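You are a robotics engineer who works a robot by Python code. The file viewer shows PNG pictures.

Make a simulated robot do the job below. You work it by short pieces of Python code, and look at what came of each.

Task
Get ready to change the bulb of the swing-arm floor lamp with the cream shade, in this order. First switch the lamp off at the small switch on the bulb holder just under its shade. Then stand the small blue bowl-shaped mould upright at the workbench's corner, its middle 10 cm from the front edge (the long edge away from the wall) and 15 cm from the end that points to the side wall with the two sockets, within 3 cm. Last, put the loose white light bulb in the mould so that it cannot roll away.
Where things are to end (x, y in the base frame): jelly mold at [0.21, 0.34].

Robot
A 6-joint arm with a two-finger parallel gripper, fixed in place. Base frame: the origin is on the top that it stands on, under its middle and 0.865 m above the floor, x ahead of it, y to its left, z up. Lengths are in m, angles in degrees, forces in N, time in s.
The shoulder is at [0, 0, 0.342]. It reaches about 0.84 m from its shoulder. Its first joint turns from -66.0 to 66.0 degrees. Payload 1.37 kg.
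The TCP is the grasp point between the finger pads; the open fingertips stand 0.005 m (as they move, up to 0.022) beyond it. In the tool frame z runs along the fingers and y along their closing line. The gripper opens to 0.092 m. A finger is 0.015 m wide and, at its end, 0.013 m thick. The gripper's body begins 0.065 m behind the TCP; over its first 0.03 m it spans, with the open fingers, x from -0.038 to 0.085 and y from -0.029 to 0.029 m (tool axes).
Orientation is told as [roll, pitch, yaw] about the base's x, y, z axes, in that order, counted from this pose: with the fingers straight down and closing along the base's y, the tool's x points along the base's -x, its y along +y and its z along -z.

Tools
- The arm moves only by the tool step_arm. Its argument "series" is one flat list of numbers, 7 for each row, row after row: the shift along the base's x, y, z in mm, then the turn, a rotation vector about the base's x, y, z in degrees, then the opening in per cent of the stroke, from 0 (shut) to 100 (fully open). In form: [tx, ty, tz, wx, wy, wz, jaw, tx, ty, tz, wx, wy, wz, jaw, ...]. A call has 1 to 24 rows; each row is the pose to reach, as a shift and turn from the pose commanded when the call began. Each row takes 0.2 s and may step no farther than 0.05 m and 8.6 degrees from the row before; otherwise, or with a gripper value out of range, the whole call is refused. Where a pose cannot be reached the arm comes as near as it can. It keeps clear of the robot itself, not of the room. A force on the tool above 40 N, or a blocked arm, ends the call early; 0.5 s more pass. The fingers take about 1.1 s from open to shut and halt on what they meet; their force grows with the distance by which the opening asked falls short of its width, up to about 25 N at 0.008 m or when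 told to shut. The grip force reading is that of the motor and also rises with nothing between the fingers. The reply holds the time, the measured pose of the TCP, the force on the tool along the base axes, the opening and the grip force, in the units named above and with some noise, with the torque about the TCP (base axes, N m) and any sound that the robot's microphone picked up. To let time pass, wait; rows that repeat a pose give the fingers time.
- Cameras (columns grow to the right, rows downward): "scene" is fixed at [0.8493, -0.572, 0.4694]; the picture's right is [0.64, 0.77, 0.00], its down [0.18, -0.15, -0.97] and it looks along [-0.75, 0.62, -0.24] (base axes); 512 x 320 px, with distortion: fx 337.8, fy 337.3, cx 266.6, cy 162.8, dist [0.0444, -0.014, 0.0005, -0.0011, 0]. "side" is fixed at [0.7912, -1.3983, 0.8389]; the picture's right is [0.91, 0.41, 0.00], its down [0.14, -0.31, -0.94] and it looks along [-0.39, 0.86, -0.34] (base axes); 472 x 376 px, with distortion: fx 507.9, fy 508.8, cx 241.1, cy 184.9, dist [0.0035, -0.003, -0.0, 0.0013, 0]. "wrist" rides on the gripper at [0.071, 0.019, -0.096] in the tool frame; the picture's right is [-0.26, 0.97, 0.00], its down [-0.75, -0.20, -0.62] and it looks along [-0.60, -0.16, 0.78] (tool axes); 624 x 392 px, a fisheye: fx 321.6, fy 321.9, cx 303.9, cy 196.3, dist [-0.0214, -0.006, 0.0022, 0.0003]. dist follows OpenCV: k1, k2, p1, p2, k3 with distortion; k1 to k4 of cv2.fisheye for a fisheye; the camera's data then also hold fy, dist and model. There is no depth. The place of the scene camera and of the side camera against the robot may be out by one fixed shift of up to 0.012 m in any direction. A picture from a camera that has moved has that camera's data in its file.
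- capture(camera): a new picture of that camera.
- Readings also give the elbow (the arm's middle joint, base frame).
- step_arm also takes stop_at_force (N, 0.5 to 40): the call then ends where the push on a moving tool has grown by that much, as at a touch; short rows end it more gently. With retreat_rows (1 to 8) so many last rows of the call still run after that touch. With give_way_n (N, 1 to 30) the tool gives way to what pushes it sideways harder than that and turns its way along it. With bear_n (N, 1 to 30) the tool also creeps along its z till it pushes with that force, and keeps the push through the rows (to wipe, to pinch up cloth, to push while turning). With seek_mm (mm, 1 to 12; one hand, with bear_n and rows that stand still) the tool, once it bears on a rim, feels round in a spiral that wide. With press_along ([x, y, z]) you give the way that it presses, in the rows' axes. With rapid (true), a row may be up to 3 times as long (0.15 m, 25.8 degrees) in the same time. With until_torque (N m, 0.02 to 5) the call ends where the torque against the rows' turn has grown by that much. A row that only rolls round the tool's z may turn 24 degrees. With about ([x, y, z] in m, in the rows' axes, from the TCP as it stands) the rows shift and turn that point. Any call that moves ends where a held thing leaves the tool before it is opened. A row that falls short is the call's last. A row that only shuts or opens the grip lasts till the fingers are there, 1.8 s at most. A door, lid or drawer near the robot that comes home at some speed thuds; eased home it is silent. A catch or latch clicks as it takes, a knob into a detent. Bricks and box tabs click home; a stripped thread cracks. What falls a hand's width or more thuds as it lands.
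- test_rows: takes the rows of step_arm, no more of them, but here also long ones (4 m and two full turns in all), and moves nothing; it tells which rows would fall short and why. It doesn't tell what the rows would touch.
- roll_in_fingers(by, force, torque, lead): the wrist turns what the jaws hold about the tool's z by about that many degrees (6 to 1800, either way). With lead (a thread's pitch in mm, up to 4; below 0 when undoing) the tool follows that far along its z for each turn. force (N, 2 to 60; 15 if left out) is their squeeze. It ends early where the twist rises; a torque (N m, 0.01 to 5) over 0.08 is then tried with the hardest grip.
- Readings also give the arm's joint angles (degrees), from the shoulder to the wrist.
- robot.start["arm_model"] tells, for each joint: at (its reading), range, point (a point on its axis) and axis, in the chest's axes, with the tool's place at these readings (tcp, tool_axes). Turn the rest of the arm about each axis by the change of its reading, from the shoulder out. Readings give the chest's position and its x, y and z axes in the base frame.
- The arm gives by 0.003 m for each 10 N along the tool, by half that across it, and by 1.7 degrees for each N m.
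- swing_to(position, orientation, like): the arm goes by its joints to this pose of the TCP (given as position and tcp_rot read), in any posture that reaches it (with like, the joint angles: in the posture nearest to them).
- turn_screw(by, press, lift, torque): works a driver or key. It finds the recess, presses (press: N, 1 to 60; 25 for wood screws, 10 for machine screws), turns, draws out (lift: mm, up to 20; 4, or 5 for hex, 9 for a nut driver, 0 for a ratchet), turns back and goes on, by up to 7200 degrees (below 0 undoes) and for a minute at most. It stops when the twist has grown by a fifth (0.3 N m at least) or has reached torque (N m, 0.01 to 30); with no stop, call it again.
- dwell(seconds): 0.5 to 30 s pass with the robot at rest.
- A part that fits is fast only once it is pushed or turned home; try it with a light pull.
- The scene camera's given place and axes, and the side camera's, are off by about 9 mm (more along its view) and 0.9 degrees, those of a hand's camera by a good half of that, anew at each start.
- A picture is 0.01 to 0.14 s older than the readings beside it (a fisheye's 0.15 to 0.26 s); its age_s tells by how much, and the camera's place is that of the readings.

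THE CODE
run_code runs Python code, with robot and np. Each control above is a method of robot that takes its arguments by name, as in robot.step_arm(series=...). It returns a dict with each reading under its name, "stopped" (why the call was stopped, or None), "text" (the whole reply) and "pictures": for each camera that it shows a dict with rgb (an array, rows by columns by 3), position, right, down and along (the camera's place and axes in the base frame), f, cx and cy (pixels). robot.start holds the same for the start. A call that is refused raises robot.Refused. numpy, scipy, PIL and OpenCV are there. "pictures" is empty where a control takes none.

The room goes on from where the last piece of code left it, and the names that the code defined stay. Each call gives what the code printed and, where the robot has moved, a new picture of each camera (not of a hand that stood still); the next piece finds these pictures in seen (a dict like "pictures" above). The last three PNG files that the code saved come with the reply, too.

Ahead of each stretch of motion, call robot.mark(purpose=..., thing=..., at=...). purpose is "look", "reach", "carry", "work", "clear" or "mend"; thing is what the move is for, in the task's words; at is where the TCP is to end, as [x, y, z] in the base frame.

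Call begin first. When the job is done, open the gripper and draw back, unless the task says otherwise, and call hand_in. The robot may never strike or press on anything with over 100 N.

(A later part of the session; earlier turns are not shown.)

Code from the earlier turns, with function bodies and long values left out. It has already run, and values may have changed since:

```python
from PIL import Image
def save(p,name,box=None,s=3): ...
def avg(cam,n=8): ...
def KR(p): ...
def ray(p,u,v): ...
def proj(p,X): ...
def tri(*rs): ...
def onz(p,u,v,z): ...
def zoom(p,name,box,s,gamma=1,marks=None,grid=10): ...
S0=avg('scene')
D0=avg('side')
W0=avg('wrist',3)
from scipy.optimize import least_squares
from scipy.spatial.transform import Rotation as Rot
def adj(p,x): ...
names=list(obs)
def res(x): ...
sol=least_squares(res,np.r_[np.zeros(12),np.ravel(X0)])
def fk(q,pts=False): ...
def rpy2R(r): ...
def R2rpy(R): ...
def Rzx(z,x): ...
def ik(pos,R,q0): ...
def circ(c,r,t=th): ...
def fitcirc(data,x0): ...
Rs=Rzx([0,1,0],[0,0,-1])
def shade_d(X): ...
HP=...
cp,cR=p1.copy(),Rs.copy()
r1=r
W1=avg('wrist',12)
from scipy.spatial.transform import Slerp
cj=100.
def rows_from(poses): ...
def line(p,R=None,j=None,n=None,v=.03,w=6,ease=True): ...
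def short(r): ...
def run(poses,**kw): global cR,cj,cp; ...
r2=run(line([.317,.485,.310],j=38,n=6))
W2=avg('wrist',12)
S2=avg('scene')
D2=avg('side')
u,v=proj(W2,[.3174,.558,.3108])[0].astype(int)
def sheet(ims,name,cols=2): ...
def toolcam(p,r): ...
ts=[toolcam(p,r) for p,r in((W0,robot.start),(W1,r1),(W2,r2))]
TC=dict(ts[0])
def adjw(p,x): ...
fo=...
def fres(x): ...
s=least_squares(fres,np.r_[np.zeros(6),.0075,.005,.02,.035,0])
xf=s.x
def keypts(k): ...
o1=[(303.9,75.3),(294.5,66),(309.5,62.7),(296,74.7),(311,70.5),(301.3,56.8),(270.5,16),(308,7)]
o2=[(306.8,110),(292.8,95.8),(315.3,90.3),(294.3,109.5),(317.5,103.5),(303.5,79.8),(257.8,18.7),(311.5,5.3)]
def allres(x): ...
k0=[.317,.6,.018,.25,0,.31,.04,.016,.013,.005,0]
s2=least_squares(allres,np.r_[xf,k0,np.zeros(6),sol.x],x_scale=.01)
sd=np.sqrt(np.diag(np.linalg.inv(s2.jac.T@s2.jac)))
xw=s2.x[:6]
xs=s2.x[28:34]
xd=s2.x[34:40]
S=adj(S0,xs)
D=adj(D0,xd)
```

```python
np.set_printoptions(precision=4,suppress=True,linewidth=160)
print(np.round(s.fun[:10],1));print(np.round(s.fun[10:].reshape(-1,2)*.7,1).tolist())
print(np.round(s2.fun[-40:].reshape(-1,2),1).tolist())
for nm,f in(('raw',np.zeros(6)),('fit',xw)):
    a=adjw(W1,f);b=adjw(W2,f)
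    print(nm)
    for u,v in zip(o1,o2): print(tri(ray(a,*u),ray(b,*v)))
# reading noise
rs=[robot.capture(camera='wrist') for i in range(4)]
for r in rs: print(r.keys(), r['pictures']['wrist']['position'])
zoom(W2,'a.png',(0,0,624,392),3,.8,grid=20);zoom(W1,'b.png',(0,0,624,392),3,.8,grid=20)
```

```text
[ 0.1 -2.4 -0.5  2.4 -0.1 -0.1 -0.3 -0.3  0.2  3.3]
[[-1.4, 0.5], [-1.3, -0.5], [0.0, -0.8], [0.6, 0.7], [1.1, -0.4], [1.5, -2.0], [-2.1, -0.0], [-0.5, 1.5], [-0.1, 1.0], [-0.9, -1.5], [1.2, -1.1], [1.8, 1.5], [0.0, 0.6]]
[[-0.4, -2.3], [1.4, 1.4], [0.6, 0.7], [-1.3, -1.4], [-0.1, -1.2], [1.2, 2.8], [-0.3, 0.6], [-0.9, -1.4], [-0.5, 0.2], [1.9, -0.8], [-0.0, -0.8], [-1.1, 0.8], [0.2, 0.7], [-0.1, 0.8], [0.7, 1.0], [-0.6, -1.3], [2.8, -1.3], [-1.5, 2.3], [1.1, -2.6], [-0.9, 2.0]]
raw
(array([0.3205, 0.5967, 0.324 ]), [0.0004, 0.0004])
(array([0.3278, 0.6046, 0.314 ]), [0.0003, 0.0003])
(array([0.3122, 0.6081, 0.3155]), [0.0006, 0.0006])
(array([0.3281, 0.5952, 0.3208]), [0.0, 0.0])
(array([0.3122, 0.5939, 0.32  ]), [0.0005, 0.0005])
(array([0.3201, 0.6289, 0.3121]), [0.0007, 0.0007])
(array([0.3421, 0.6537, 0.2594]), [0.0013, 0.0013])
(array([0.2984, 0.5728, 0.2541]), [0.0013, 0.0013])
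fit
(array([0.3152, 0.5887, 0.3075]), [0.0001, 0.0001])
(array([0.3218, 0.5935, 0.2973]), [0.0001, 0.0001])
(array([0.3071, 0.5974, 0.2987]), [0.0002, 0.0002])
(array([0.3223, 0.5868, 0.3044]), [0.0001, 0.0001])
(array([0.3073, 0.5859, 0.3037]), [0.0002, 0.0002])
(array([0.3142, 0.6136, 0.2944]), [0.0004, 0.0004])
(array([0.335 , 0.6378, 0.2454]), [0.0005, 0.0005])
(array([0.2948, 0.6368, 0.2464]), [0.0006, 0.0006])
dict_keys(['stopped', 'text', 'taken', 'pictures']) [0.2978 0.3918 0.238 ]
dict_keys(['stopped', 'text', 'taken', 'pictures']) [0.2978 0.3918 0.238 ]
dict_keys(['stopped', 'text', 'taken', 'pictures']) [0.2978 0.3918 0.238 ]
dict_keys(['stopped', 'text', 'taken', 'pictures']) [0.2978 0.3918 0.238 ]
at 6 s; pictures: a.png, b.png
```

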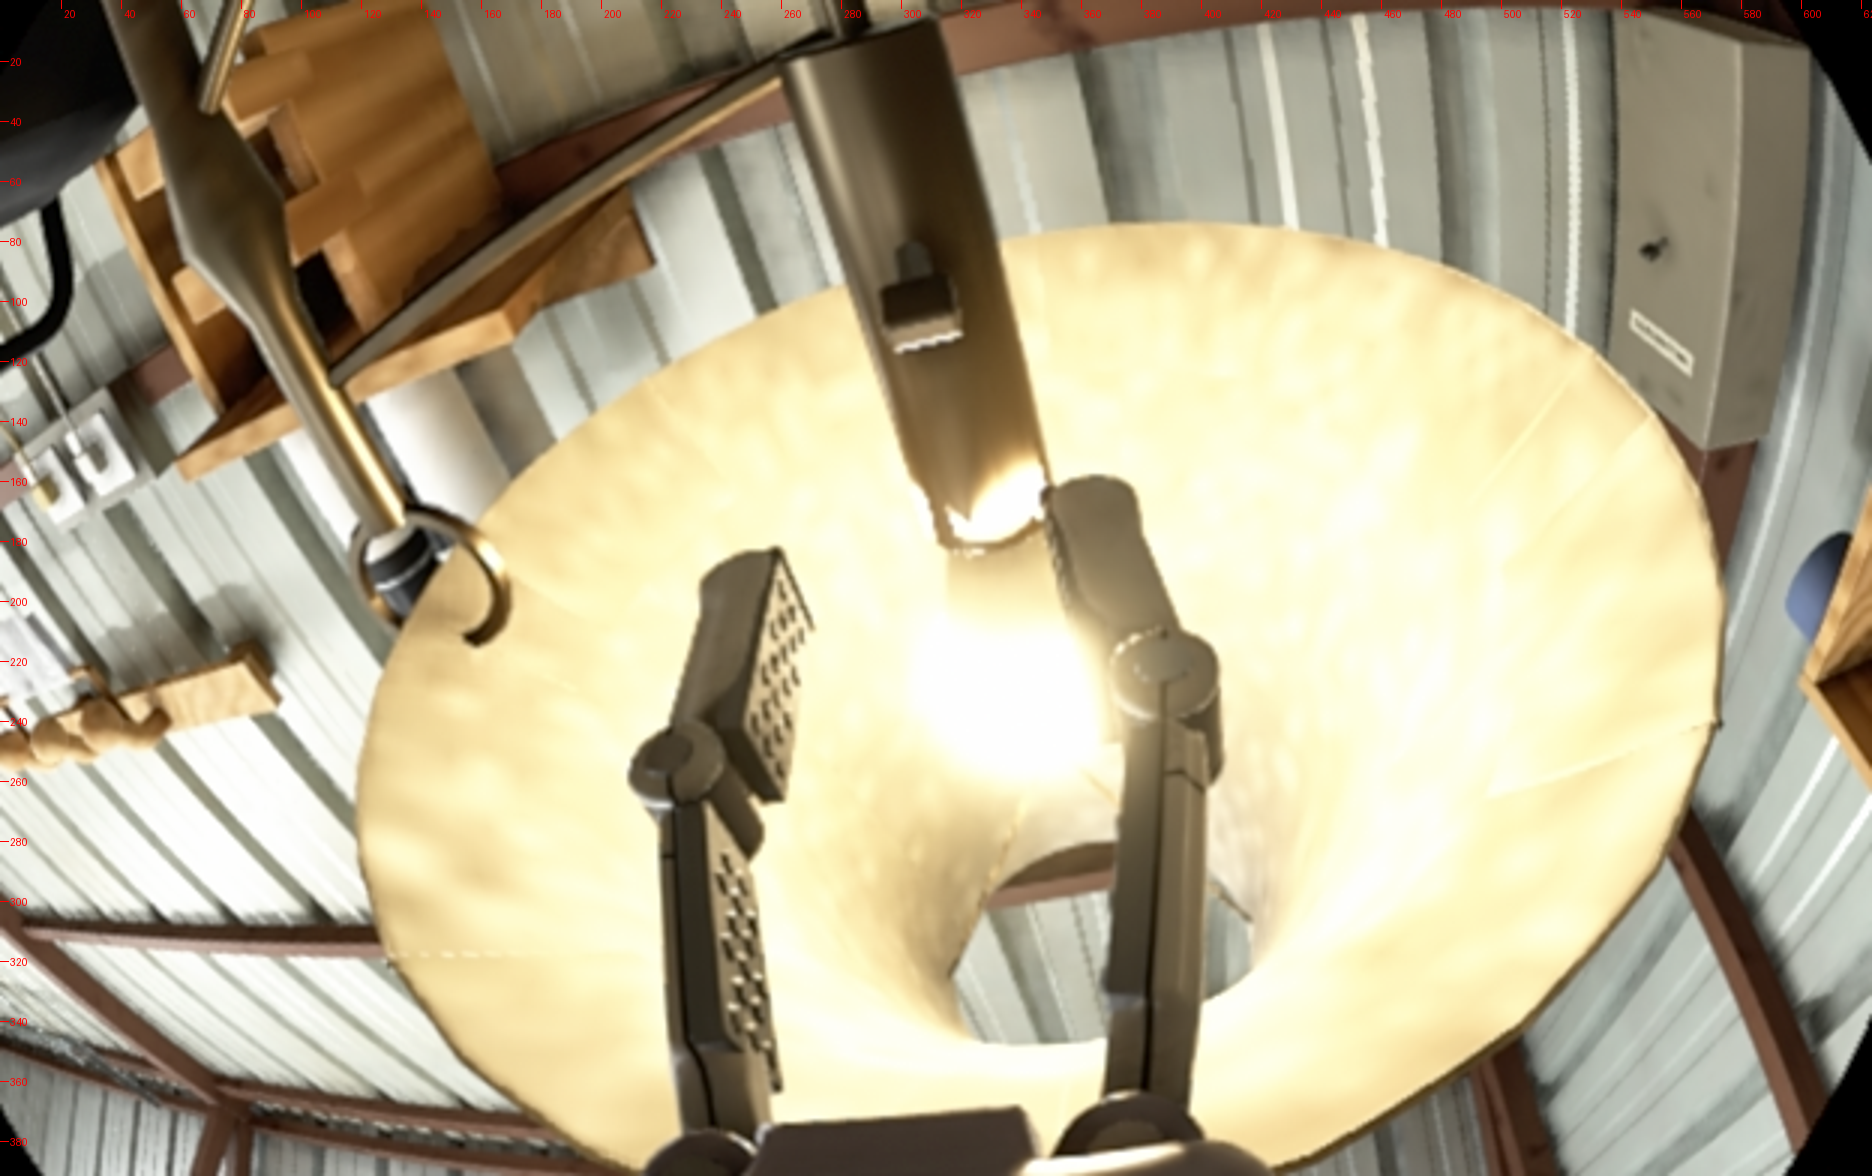

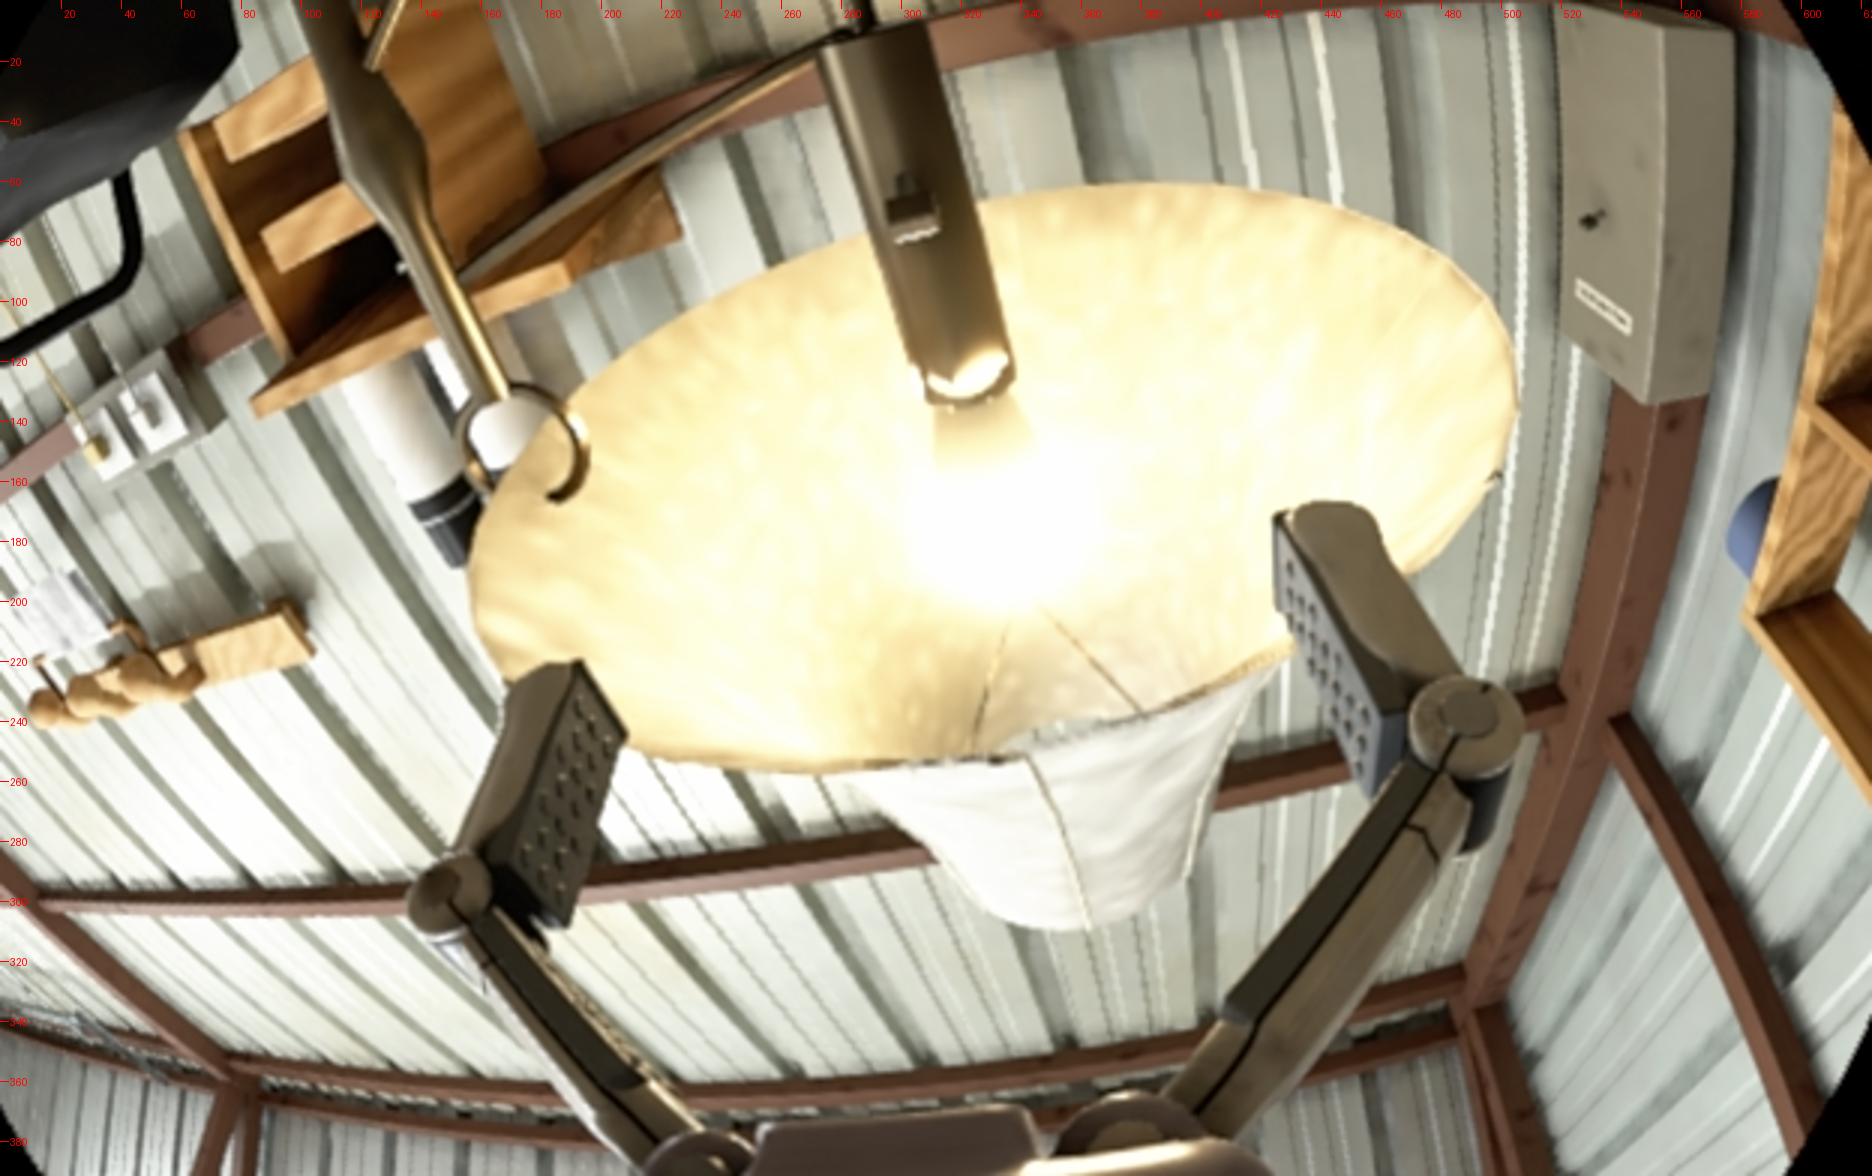

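```python
from scipy.ndimage import map_coordinates, gaussian_filter
def edge_refine(p,uv,nrm,half=4,ch=None,sign=0):
    img=p['rgb'].astype(float);t=np.arange(-half,half+.01,.1);out=[]
    for a,n in zip(uv,nrm):
        pts=a[None]+t[:,None]*n[None]
        if pts.min()<1 or pts[:,0].max()>img.shape[1]-2 or pts[:,1].max()>img.shape[0]-2: out.append((np.nan,np.nan,0));continue
        pr=np.array([map_coordinates(img[...,c],[pts[:,1],pts[:,0]],order=1) for c in range(3)])
        g=gaussian_filter(pr,(0,6),order=(0,1),mode='nearest')*10
        g=np.linalg.norm(g,axis=0) if ch is None else (np.abs(np.array(ch)@g) if sign==0 else sign*(np.array(ch)@g))
        i=np.argmax(g);out.append((*pts[i],g[i]))
    return np.array(out)
# holder edges
def hedges(p,lines):
    o=[]
    for a,b in lines:
        a=np.array(a,float);b=np.array(b,float);uv=a+(b-a)*np.linspace(0,1,25)[:,None];e=edge_refine(p,uv,np.tile([.965,-.26],(25,1)),3);o.append(e[:,:2])
    return o
E1=hedges(W1,[((290,80),(299,110)),((327,70),(335,108))]);E2=hedges(W2,[((282,98),(299,147)),((333.5,83),(345,138))])
az=[]
for p,E in((W1,E1),(W2,E2)):
    c=adjw(p,xw);a=[[np.arctan2(*ray(c,*uv)[1][:2]) for uv in e] for e in E];print(np.degrees(np.median(a,1)),np.degrees(np.std(a,1)),c['position']);az.append((c['position'],np.median(a,1)))
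def hf(x): return np.concatenate([np.arctan2(x[0]-o[0],x[1]-o[1])+np.array([1,-1])*np.arcsin(x[2]/np.hypot(x[0]-o[0],x[1]-o[1]))-a for o,a in az])
h=least_squares(hf,[.315,.63,.02]);print(h.x,h.fun*321)
rim1=[(200,124),(230,103),(260,88),(285,78),(340,64.5),(380,61),(420,63),(460,74),(490,93),(504,120),(504,147),(485,177),(165,163),(156,190),(162,217),(230,254),(270,257.5),(310,255),(380,238)]
rim2=[(180,150),(220,123),(260,102),(350,77),(400,74),(450,80),(500,97),(540,127),(567,165),(574,210),(560,275),(530,320),(480,357),(430,388),(130,217),(119,265),(130,318),(170,370)]
sh2=fitcirc([(adjw(W1,xw),rim1),(adjw(W2,xw),rim2)],[.315,.62,.37,.2]);print(sh2)
print(fitcirc([(S,[(374.5,109),(405,113.3),(430,114.2),(460,114.8),(490,114),(505,112.5)]),(D,[(294.7,117),(315,126),(335,128.5),(355,129),(380,127),(395,120)])],[.315,.61,.39,.2]))
sheet([zoom(S0,None,(418,121,440,139),36,.55,grid=2),zoom(D0,None,(331,126,353,144),36,.55,grid=2)],'a.png')
```

```text
[7.0918 0.4454] [0.0309 0.0289] [0.292  0.2892 0.2236]
[ 9.2401 -0.3106] [0.0922 0.0288] [0.2959 0.3955 0.2295]
[0.3151 0.6408 0.0205] [-0.0353 -0.1054  0.0247  0.0735]
(array([0.3152, 0.6457, 0.3788, 0.2141]), array([ 0.1, -0.4, -0.4, -0.8, -0.7, -0.4, -0.6, -0. , -0. ,  1.1, -1. , -0.4,  0.2,  0.5,  0.8,  0.1, -0.4, -0.6,  0.6, -1.5, -0. , -0.5, -0.4, -0.2,  0.3,
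        0.3,  1.3, -0.6,  0.9, -1.2, -1.6,  3.4, -0.5,  0.4,  1.3,  0.9, -2.5]))
(array([0.3192, 0.6188, 0.3704, 0.1992]), array([-0.2,  0.4,  0. , -0. , -0.4,  0.1, -0. ,  0.3,  0.1, -0.1, -0.1, -0. ]))
at 6 s; pictures: a.png
```

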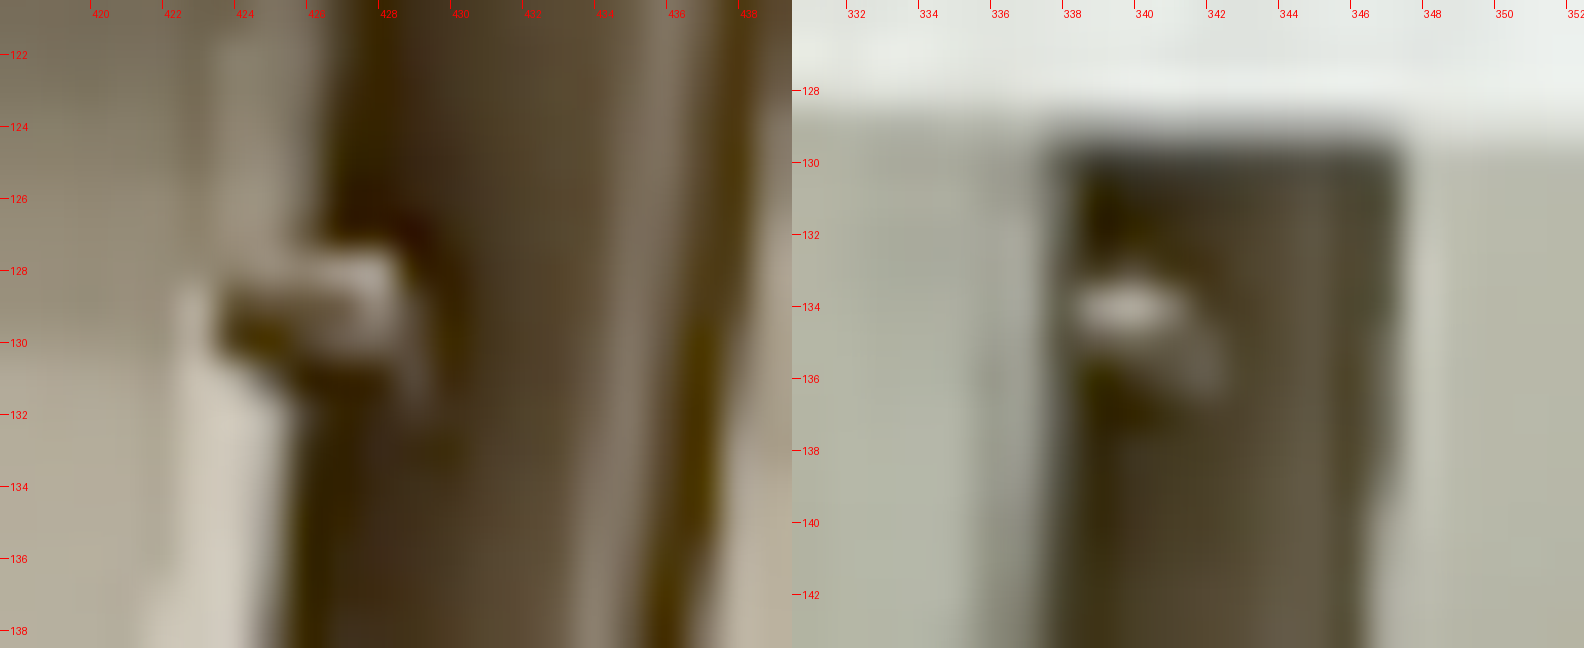

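```python
def keypts(k):
    hx,hy,rh,zb,phi,zk,de,Lp,wp,tp,ti=k
    a0=np.array([np.sin(phi),-np.cos(phi),0]);b=np.array([np.cos(phi),np.sin(phi),0]);u0=np.array([0,0,1.]);a=a0*np.cos(ti)+u0*np.sin(ti);u=u0*np.cos(ti)-a0*np.sin(ti)
    c=np.array([hx,hy,zk])+a0*rh
    return np.array([c+a*de,c+a*(de-Lp)+b*wp/2-u*tp/2,c+a*(de-Lp)-b*wp/2-u*tp/2,c+a*de+b*wp/2-u*tp/2,c+a*de-b*wp/2-u*tp/2,c-u0*.0035,[hx+rh*.996,hy-rh*.09,zb],[hx-rh*.996,hy+rh*.09,zb],[hx,hy,zb],c+a*(de-Lp/3)])
k0=[.315,.64,.02,.245,0,.298,.034,.012,.015,.007,.3]
s3=least_squares(allres,np.r_[s2.x[:11],k0,np.zeros(6),s2.x[28:]],x_scale=.01);sd=np.sqrt(np.diag(np.linalg.inv(s3.jac.T@s3.jac)))
print(s3.cost,s3.x[:11],'\n',s3.x[11:22],'\n',sd[11:22],s3.x[22:28]);print(keypts(s3.x[11:22]));print(np.round(s3.fun[-40:].reshape(-1,2),1).tolist())
xw=s3.x[:6];kk=s3.x[11:22];xs=s3.x[28:34];xd=s3.x[34:40];S=adj(S0,xs);D=adj(D0,xd)
rimP=circ([.316,.635,.372],.21)
for tilt in (0,8):
  Rt=Rzx([0,np.cos(np.radians(tilt)),np.sin(np.radians(tilt))],[0,0,-1])
  for z in(.325,.29):
    p=np.array([.315,.579,z]);q,e=ik(p,Rt,r2['joint angles']);J=fk(q,True)[2]
    seg=lambda a,b:min(np.linalg.norm(rimP-(a+(b-a)*t),axis=1).min() for t in np.linspace(0,1,40))
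    print(tilt,z,q,e,round(seg(J[4],J[5]),3),round(seg(J[5],p),3))
```

```text
64.95723966628896 [-0.     -0.009  -0.0023  0.0171  0.0028 -0.0018  0.0073  0.0045  0.0207  0.0354  0.0034] 
 [0.3138 0.6263 0.0192 0.2446 0.0077 0.2957 0.0285 0.0144 0.0147 0.0063 0.2967] 
 [0.0005 0.004  0.0004 0.0008 0.0087 0.0013 0.0027 0.0014 0.0004 0.001  0.0635] [-0.0003  0.     -0.0002 -0.0007 -0.0003  0.0007]
[[0.3142 0.5798 0.304 ]
 [0.3214 0.5927 0.2968]
 [0.3068 0.5926 0.2968]
 [0.3215 0.579  0.301 ]
 [0.3069 0.5788 0.301 ]
 [0.314  0.6071 0.2922]
 [0.3329 0.6245 0.2446]
 [0.2947 0.628  0.2446]
 [0.3138 0.6263 0.2446]
 [0.3142 0.5844 0.3026]]
[[0.4, -0.4], [0.6, 0.9], [0.5, 0.1], [-0.8, -0.6], [0.0, -0.1], [0.0, 0.2], [0.5, 0.5], [-0.7, -1.4], [0.4, 0.5], [0.6, -0.3], [-0.0, -0.3], [-0.2, -0.2], [0.0, 0.4], [-1.5, 0.1], [0.5, 1.6], [0.2, -1.2], [-0.2, 0.0], [0.9, 0.7], [-0.4, -0.6], [0.4, 0.4]]
0 0.325 [-50.7037  53.0761   0.      90.2319 -45.5804 -62.4528  25.2633] 0.0 0.058 0.047
0 0.29 [-50.7037  57.361    0.      89.5484 -44.3239 -65.0019  22.4256] 0.0 0.073 0.082
8 0.325 [-50.8418  56.5144   0.      89.3468 -41.2216 -71.5901  21.9295] 0.0 0.069 0.068
8 0.29 [-50.8419  60.9684   0.      88.1163 -40.5685 -74.0269  19.7205] 0.0 0.082 0.103
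at 6 s; pictures: none, as the robot has not moved
```

```python
Rt=Rzx([0,np.cos(np.radians(8)),np.sin(np.radians(8))],[0,0,-1])
pa=np.array([.3145,.575,.324])
robot.mark(purpose='reach',thing='small switch on the bulb holder',at=pa.tolist())
ps=line(pa,Rt,j=0,n=8)
z0=cp[2]
ps=[(np.array([p[0],p[1],z0+(pa[2]-z0)*min(1,(i+1)/5)]),R,max(0,38-38*(i+1)/4)) for i,(p,R,j) in enumerate(ps)]
r3=run(ps)
W3=avg('wrist',8);S3=avg('scene');D3=avg('side')
c=adjw(W3,xw);m=proj(c,keypts(kk)[:6]);u,v=m[0].astype(int)
zoom(W3,'a.png',(u-80,v-80,u+80,v+70),7,.6,m)
sheet([zoom(S3,None,(395,105,450,150),14,.6),zoom(D3,None,(305,115,360,160),14,.6)],'b.png')
```

```text
{'stopped': None, 'time': 7.8, 'position': [0.3149, 0.5746, 0.3229], 'tcp_rot': [179.9, -82.1, -89.9], 'ft_force': [-0.3, 0.2, 0.3], 'wrist_torque': [-0.01, -0.01, -0.02], 'finger_gap': 0.0, 'finger_force': 20.5, 'joint angles': [-50.6, 56.4, 0.0, 90.3, -41.4, -72.1, 21.5]}
["joints allow a turn about the tool's z of: [150.0, -190.0]"]
at 8 s; pictures: scene, wrist, side, a.png, b.png
```

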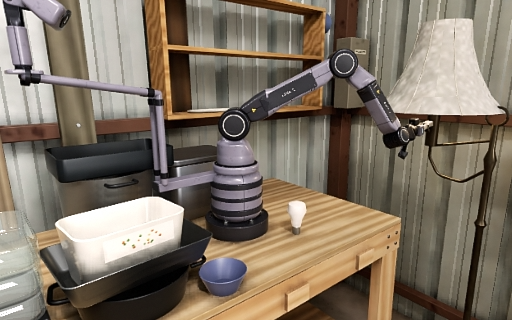

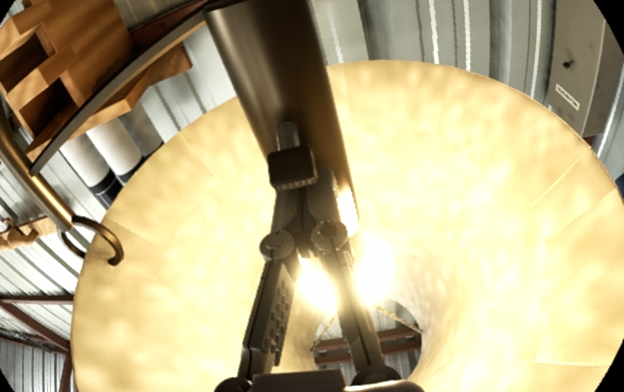

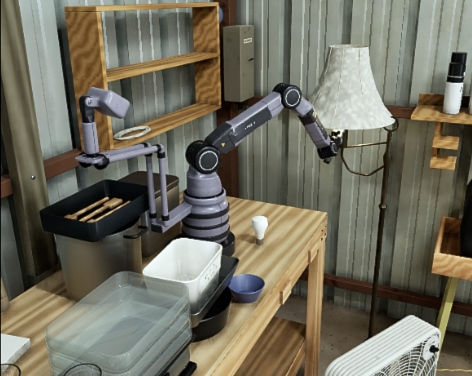

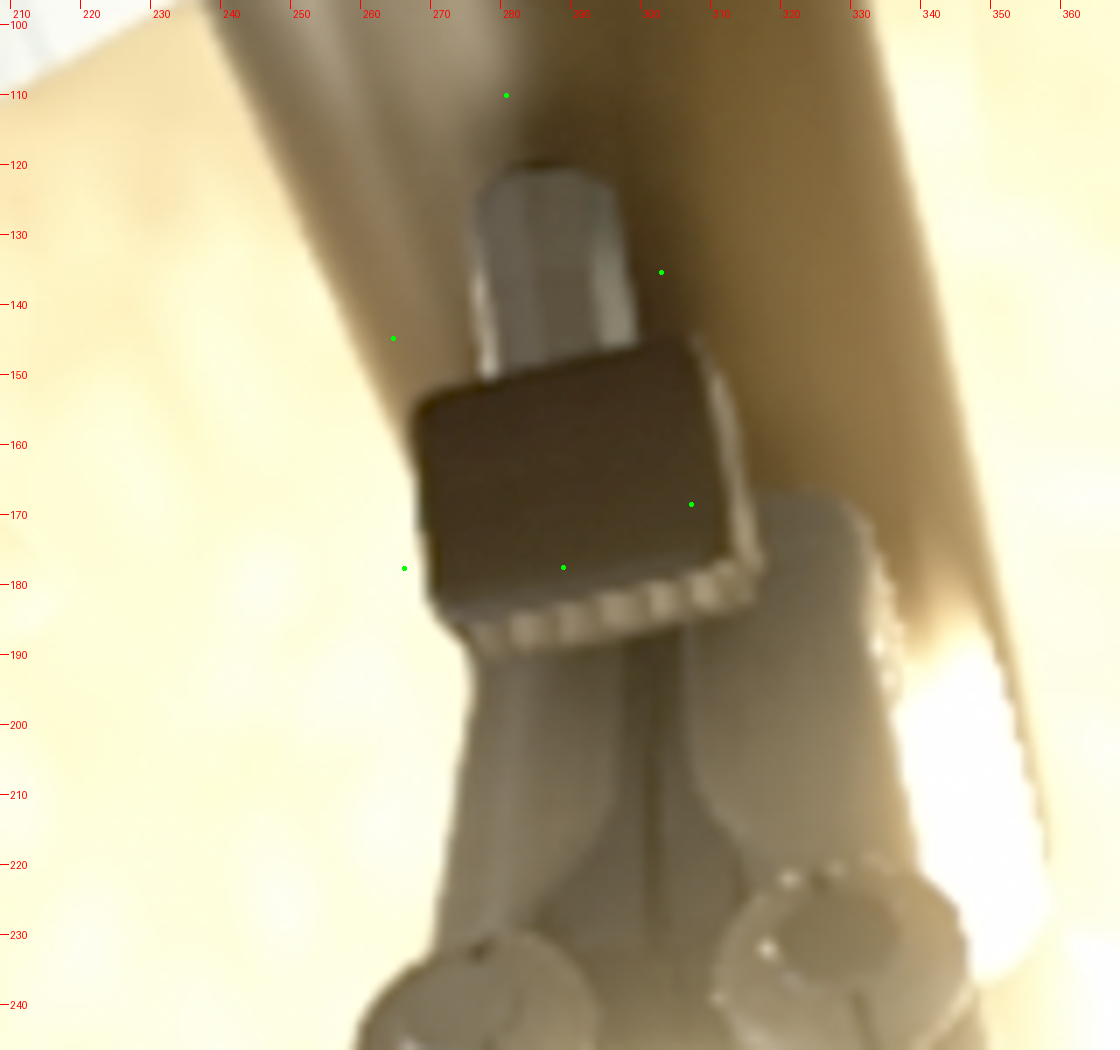

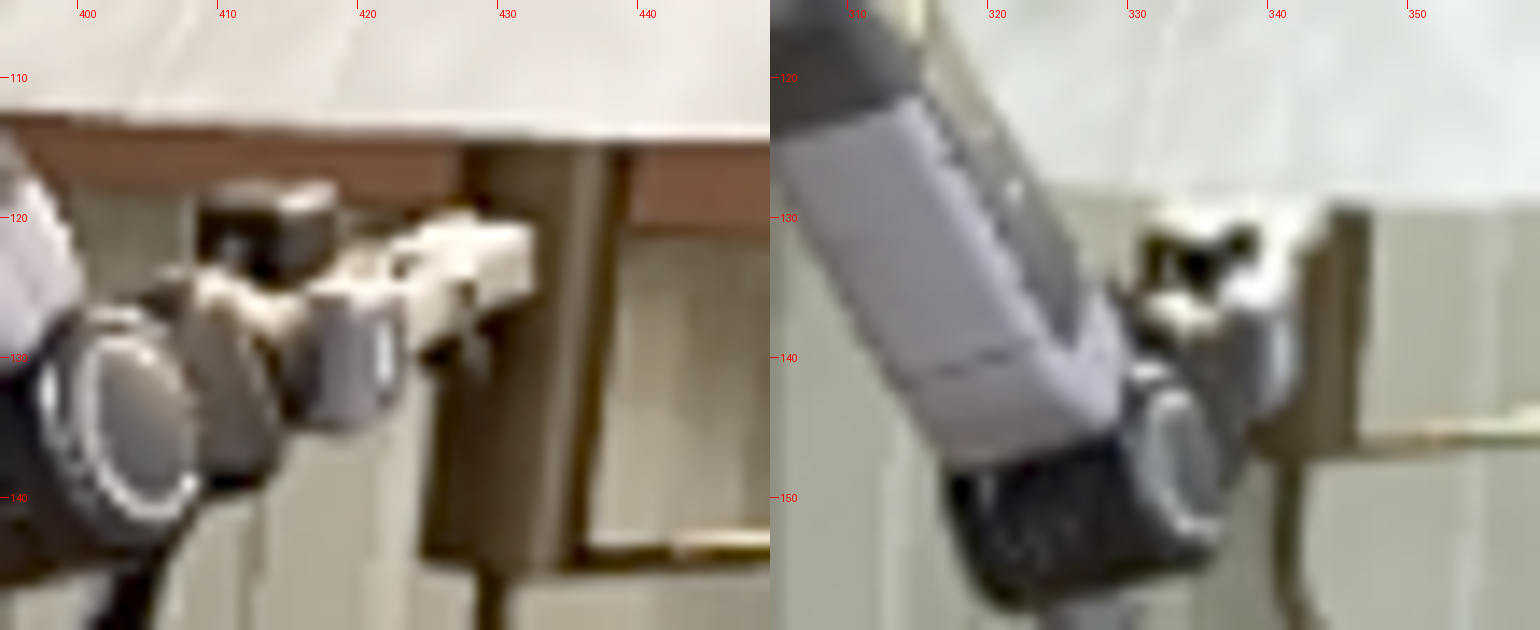

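```python
o3=[(295.5,184),(267,153.8),(308.5,144),(270,186.5),(314,176),(286,120.7)]
for a,b,c in zip(o1,o2,o3): print(tri(ray(adjw(W1,xw),*a),ray(adjw(W2,xw),*b),ray(adjw(W3,xw),*c)))
def allres3(x):
    e=x[-6:];Pk=keypts(x[11:22])
    return np.concatenate([allres(x[:-6]),e[:3]/.0007,e[3:]/.002,((proj(adj(adjw(W3,x[:6]),e),Pk[:6])-o3)/1.).ravel()])
s4=least_squares(allres3,np.r_[s3.x,np.zeros(6)],x_scale=.01);sd=np.sqrt(np.diag(np.linalg.inv(s4.jac.T@s4.jac)))
print(s4.cost,s4.x[:11],'\n',s4.x[11:22],'\n',sd[11:22],s4.x[22:28],s4.x[-6:]);print(keypts(s4.x[11:22]));print(np.round(s4.fun[-12:].reshape(-1,2),1).tolist())
xw=s4.x[:6];kk=s4.x[11:22];xs=s4.x[28:34];xd=s4.x[34:40];S=adj(S0,xs);D=adj(D0,xd)
```

```text
(array([0.3134, 0.5756, 0.303 ]), [0.0012, 0.001, 0.0017])
(array([0.3205, 0.5846, 0.2946]), [0.0008, 0.0006, 0.0011])
(array([0.306 , 0.5845, 0.2948]), [0.0011, 0.0007, 0.0014])
(array([0.3206, 0.5736, 0.3   ]), [0.0007, 0.001, 0.0009])
(array([0.3061, 0.5733, 0.2995]), [0.0011, 0.0009, 0.0015])
(array([0.3124, 0.5945, 0.2895]), [0.0012, 0.0009, 0.0013])
76.06524356660614 [-0.0003 -0.0092 -0.0022  0.0149  0.005  -0.0016  0.0074  0.0045  0.0206  0.0353  0.0033] 
 [0.313  0.6166 0.0185 0.2443 0.0153 0.2938 0.0236 0.0123 0.0147 0.0069 0.4013] 
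 [0.0004 0.0025 0.0003 0.0008 0.0079 0.001  0.0011 0.0006 0.0003 0.0009 0.0435] [-0.0003  0.0002 -0.0005 -0.0015 -0.0002  0.0007] [ 0.0011  0.0007 -0.001  -0.0011  0.0009 -0.0006]
[[0.3136 0.5764 0.303 ]
 [0.3208 0.5865 0.295 ]
 [0.3061 0.5863 0.295 ]
 [0.321  0.5752 0.2998]
 [0.3063 0.575  0.2998]
 [0.3133 0.5982 0.2903]
 [0.3314 0.6149 0.2443]
 [0.2946 0.6183 0.2443]
 [0.313  0.6166 0.2443]
 [0.3135 0.5802 0.3014]]
[[-1.1, 0.8], [1.0, -0.2], [0.1, 0.2], [0.7, -1.1], [-0.6, 0.3], [-1.1, -0.8]]
at 8 s; pictures: none, as the robot has not moved
```

```python
pb=np.array([.3135,.563,.296])
robot.mark(purpose='work',thing='small switch on the bulb holder',at=pb.tolist())
ps=[(np.array(p),Rt,0) for p in([.3142,.571,.322],[.314,.567,.319],[.3136,.564,.315],[.3135,.563,.311],[.3135,.563,.307],[.3135,.563,.303],[.3135,.563,.299],pb)]
r4=run(ps,stop_at_force=7)
W4=avg('wrist',4)
zoom(W4,'a.png',(210,110,390,280),6,.6)
```

```text
{'stopped': None, 'time': 9.8, 'position': [0.3137, 0.5619, 0.2974], 'tcp_rot': [-179.1, -81.6, -90.9], 'ft_force': [-0.7, -1.3, 5.7], 'wrist_torque': [0.14, 0.03, 0.03], 'finger_gap': 0.0, 'finger_force': 19.0, 'joint angles': [-49.8, 58.9, 0.0, 92.0, -41.3, -76.2, 18.8]}
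["joints allow a turn about the tool's z of: [150.0, -190.0]", 'heard: click']
at 10 s; pictures: scene, wrist, side, a.png
```

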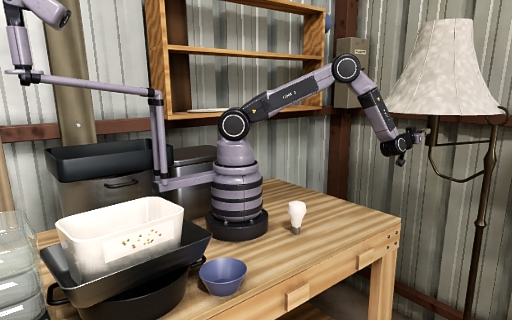

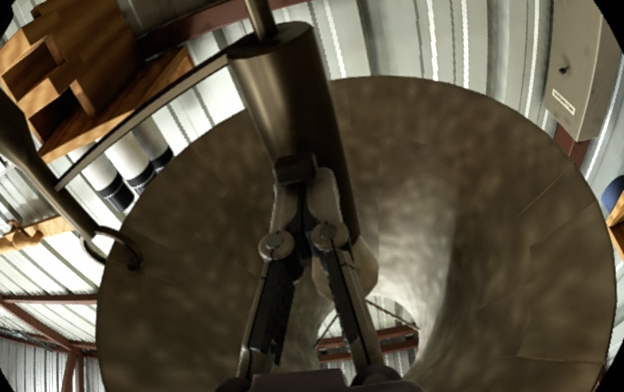

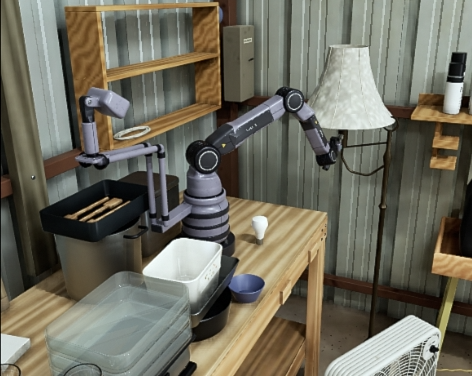

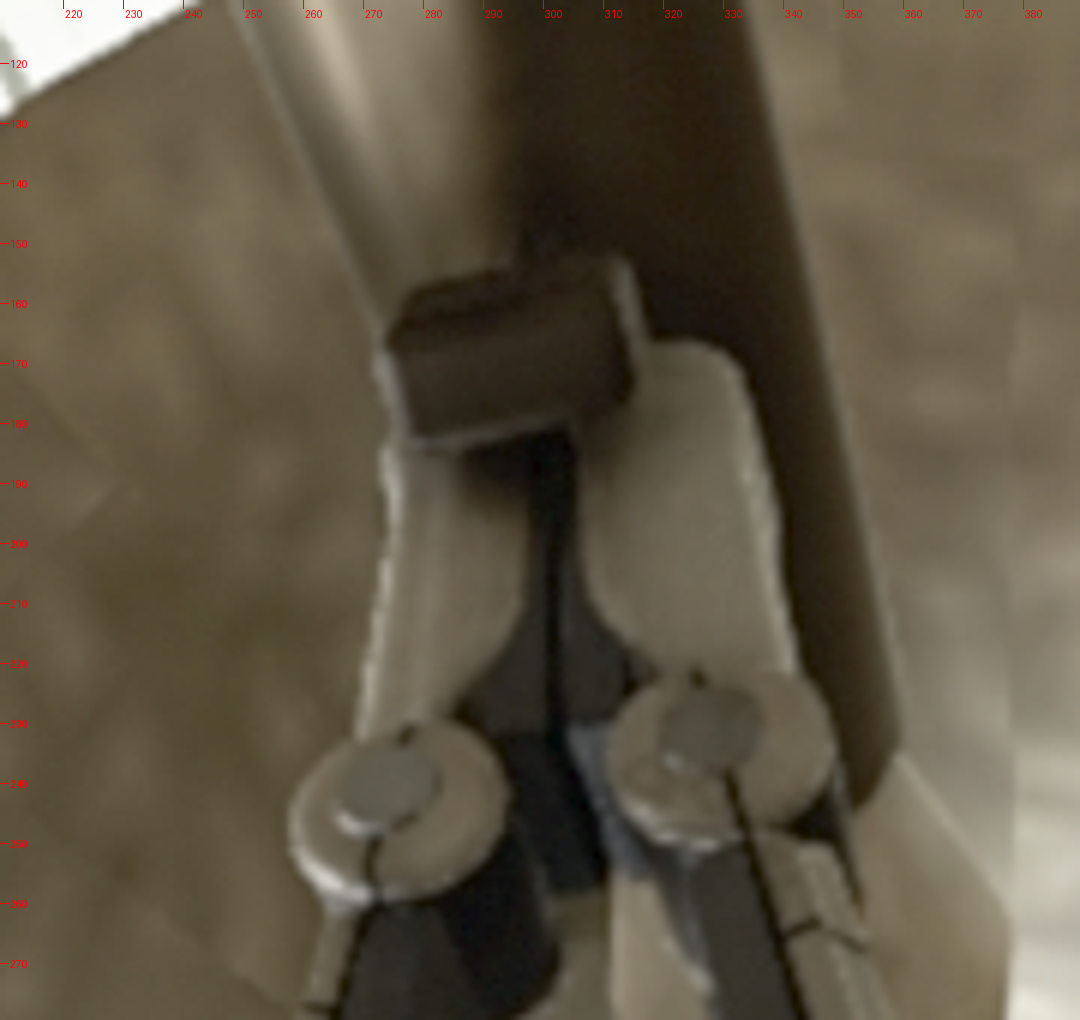

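```python
pc=np.array([.318,.375,.300])
robot.mark(purpose='clear',thing='small switch on the bulb holder',at=pc.tolist())
ps=[(np.array([.3135,.562,.301]),Rt,0),(np.array([.3135,.553,.304]),Rt,0)]
sl=Slerp([0,1],Rot.from_matrix([Rt,Rs]))
for i,y in enumerate([.53,.495,.455,.417,.39,.375]):
    a=(i+1)/6;ps.append((np.array([.3135+.0045*a,y,.304-.004*a]),sl(a).as_matrix(),38*min(1,a*1.2)))
r5=run(ps)
S5=avg('scene',10);D5=avg('side',10);S=adj(S5,xs);D=adj(D5,xd)
mo=fitcirc([(S,[(198.3,272.5),(205,262.5),(224,256.8),(240,261),(246.4,268),(238,278.5),(220,283.3),(204,280)]),(D,[(228.2,284.5),(235,275.5),(246,273.2),(258,276),(264.3,283),(258,290.8),(246,293.6),(234,291)]),(adjw(W0,xw),[(126,7),(132,21),(150,29.5),(169,22.5),(179.5,4)])],[.2545,-.215,.045,.055]);print(mo)
mb=fitcirc([(S,[(209.5,292),(214,295),(221,296.2),(229,295),(236,290)]),(D,[(235.5,299.5),(240,301.7),(246,302.3),(252,301.5),(256,299)])],[.2545,-.215,.001,.033]);print(mb)
for k,X in zip(names,s4.x[40:-6].reshape(-1,3)): print(k,X)
def gripR(head,lean):
    h=np.radians(head);l=np.radians(lean);o=np.array([np.cos(h),np.sin(h),0])
    return Rzx(-o*np.sin(l)+np.array([0,0,-np.cos(l)]),[-np.sin(h),np.cos(h),0]),o
Rm,om=gripR(30,24)
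mc=mo[0]
pg=mc[:3]+om*mc[3]
ppre=pg-Rm[:,2]*.09
q2,e=ik(ppre,Rm,[25,50,0,110,0,40,40]);print(ppre,q2,e)
print(ik(pg,Rm,q2));qe,e=ik(pg+[.21-mc[0],.34-mc[1],0],Rm,q2);print(qe,e,fk(qe,True)[2][3:6])
qa=np.array(r5['joint angles'])
for t in np.linspace(0,1,11):
    p,R=fk(qa+(q2-qa)*t);H=p+HP@R.T;print(round(t,1),p,R[:,2],round(shade_d(H),3),round(H[:,2].min(),3))
```

```text
{'stopped': None, 'time': 11.9, 'position': [0.3185, 0.3753, 0.2987], 'tcp_rot': [-7.9, -89.8, 97.8], 'ft_force': [0.2, 0.0, 0.2], 'wrist_torque': [-0.03, -0.01, 0.0], 'finger_gap': 0.0352, 'finger_force': 0.1, 'joint angles': [-29.6, 45.9, 0.0, 122.2, -60.8, -83.9, 10.4]}
["joints allow a turn about the tool's z of: [160.0, -180.0]"]
(array([ 0.2492, -0.2131,  0.0438,  0.0538]), array([ 0.4,  0.3,  0.6, -0.6,  0.3, -0.1,  0.3,  0.4, -1.2, -0.2,  0.4,  0.3,  0.8,  0.4,  0.4, -0.2,  0.3, -0.2, -0.7, -0.3, -0.2]))
(array([ 0.2513, -0.2149,  0.0005,  0.0338]), array([ 0. ,  0.1,  0.2,  0.3, -0.1,  0.2, -0.2, -0.4, -0.2, -0. ]))
switch [0.312  0.5755 0.3033]
holderbot [0.3143 0.6184 0.2434]
armpole [0.5004 0.6041 0.2854]
low [0.4229 0.6273 0.1329]
polebulge [0.4985 0.6224 0.221 ]
knob [0.5037 0.6064 0.0108]
corner [ 0.3016  0.4826 -0.0002]
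bulbbase [0.1547 0.1168 0.    ]
bulbtop [0.1561 0.116  0.1001]
mould [ 0.254  -0.2165  0.0458]
fL [ 0.3944 -0.0269  0.4916]
fR [0.3943 0.0648 0.491 ]
shcap [ 0.0023 -0.0467  0.3416]
h1 [ 0.3134 -0.0682 -0.0503]
h2 [ 0.3153  0.0072 -0.0497]
elcap [ 0.1145 -0.0378  0.6827]
wrcap [ 0.3968 -0.0164  0.6915]
tray [ 0.2338 -0.2281  0.1295]
basec [-0.0002 -0.0004  0.0369]
[ 0.3275 -0.1679  0.1261] [ 17.979   48.5009   0.     110.9342 -27.6914  40.5682  66.3424] 0.0
(array([ 21.9526,  59.6984,   0.    , 112.651 , -40.8793,  29.3083,  77.6317]), 0.0)
[-51.3575  68.6763   0.      79.2518  10.4084  55.0454 103.6522] 0.0 [[0.2155 0.2694 0.4434]
 [0.2614 0.3269 0.3833]
 [0.3249 0.4064 0.2211]]
0.0 [0.3191 0.375  0.2992] [ 0.003   1.     -0.0039] 0.075 0.199
0.1 [0.3718 0.3431 0.2617] [ 0.1788  0.9638 -0.1976] 0.11 0.173
0.2 [0.4183 0.2966 0.2261] [ 0.3332  0.862  -0.3821] 0.158 0.154
0.3 [0.4544 0.2379 0.1935] [ 0.445   0.706  -0.5509] 0.214 0.14
0.4 [0.4768 0.1707 0.1652] [ 0.4985  0.5141 -0.698 ] 0.275 0.134
0.5 [0.4838 0.0996 0.1422] [ 0.485   0.3084 -0.8183] 0.331 0.123
0.6 [0.4749 0.0292 0.1252] [ 0.4039  0.1125 -0.9078] 0.372 0.11
0.7 [ 0.4517 -0.0359  0.1148] [ 0.2628 -0.0514 -0.9635] 0.398 0.106
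0.8 [ 0.4168 -0.0918  0.1114] [ 0.0761 -0.1652 -0.9833] 0.422 0.099
0.9 [ 0.374  -0.1362  0.1152] [-0.1363 -0.2173 -0.9665] 0.444 0.095
1.0 [ 0.3275 -0.1679  0.1261] [-0.3522 -0.2034 -0.9135] 0.469 0.097
at 12 s; pictures: scene, wrist, side
```

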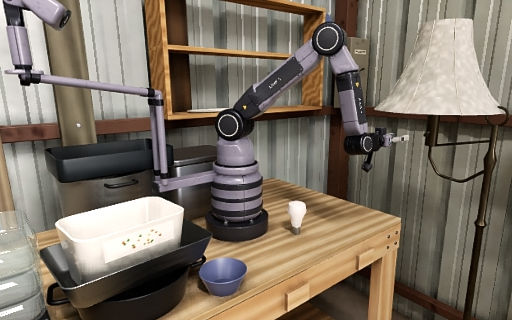

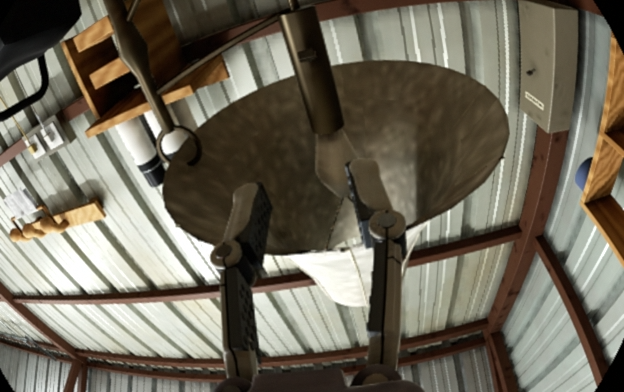

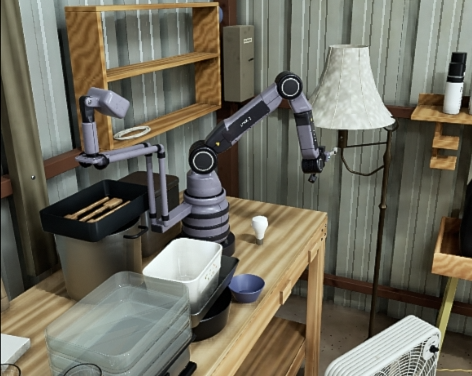

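```python
robot.mark(purpose='reach',thing='small blue bowl-shaped mould',at=pg.tolist())
r6=robot.swing_to(position=ppre.tolist(),orientation=R2rpy(Rm).tolist(),like=q2.tolist());short(r6)
cp,cR=ppre.copy(),Rm.copy()
W6=avg('wrist',8)
c=adjw(W6,xw)
zoom(W6,'a.png',(130,0,480,330),4,.7,np.r_[proj(c,circ(mc[:3],mc[3])[::15]),proj(c,circ(mb[0][:3],mb[0][3])[::15])])
```

```text
{'stopped': None, 'time': 15.1, 'position': [0.3273, -0.1685, 0.1269], 'tcp_rot': [-24.0, -0.1, -60.2], 'ft_force': [-0.1, -0.5, -0.4], 'wrist_torque': [0.01, 0.0, -0.01], 'finger_gap': 0.0352, 'finger_force': 0.1, 'joint angles': [18.1, 48.5, 0.0, 111.0, -27.8, 40.5, 66.6]}
[]
at 15 s; pictures: scene, wrist, side, a.png
```

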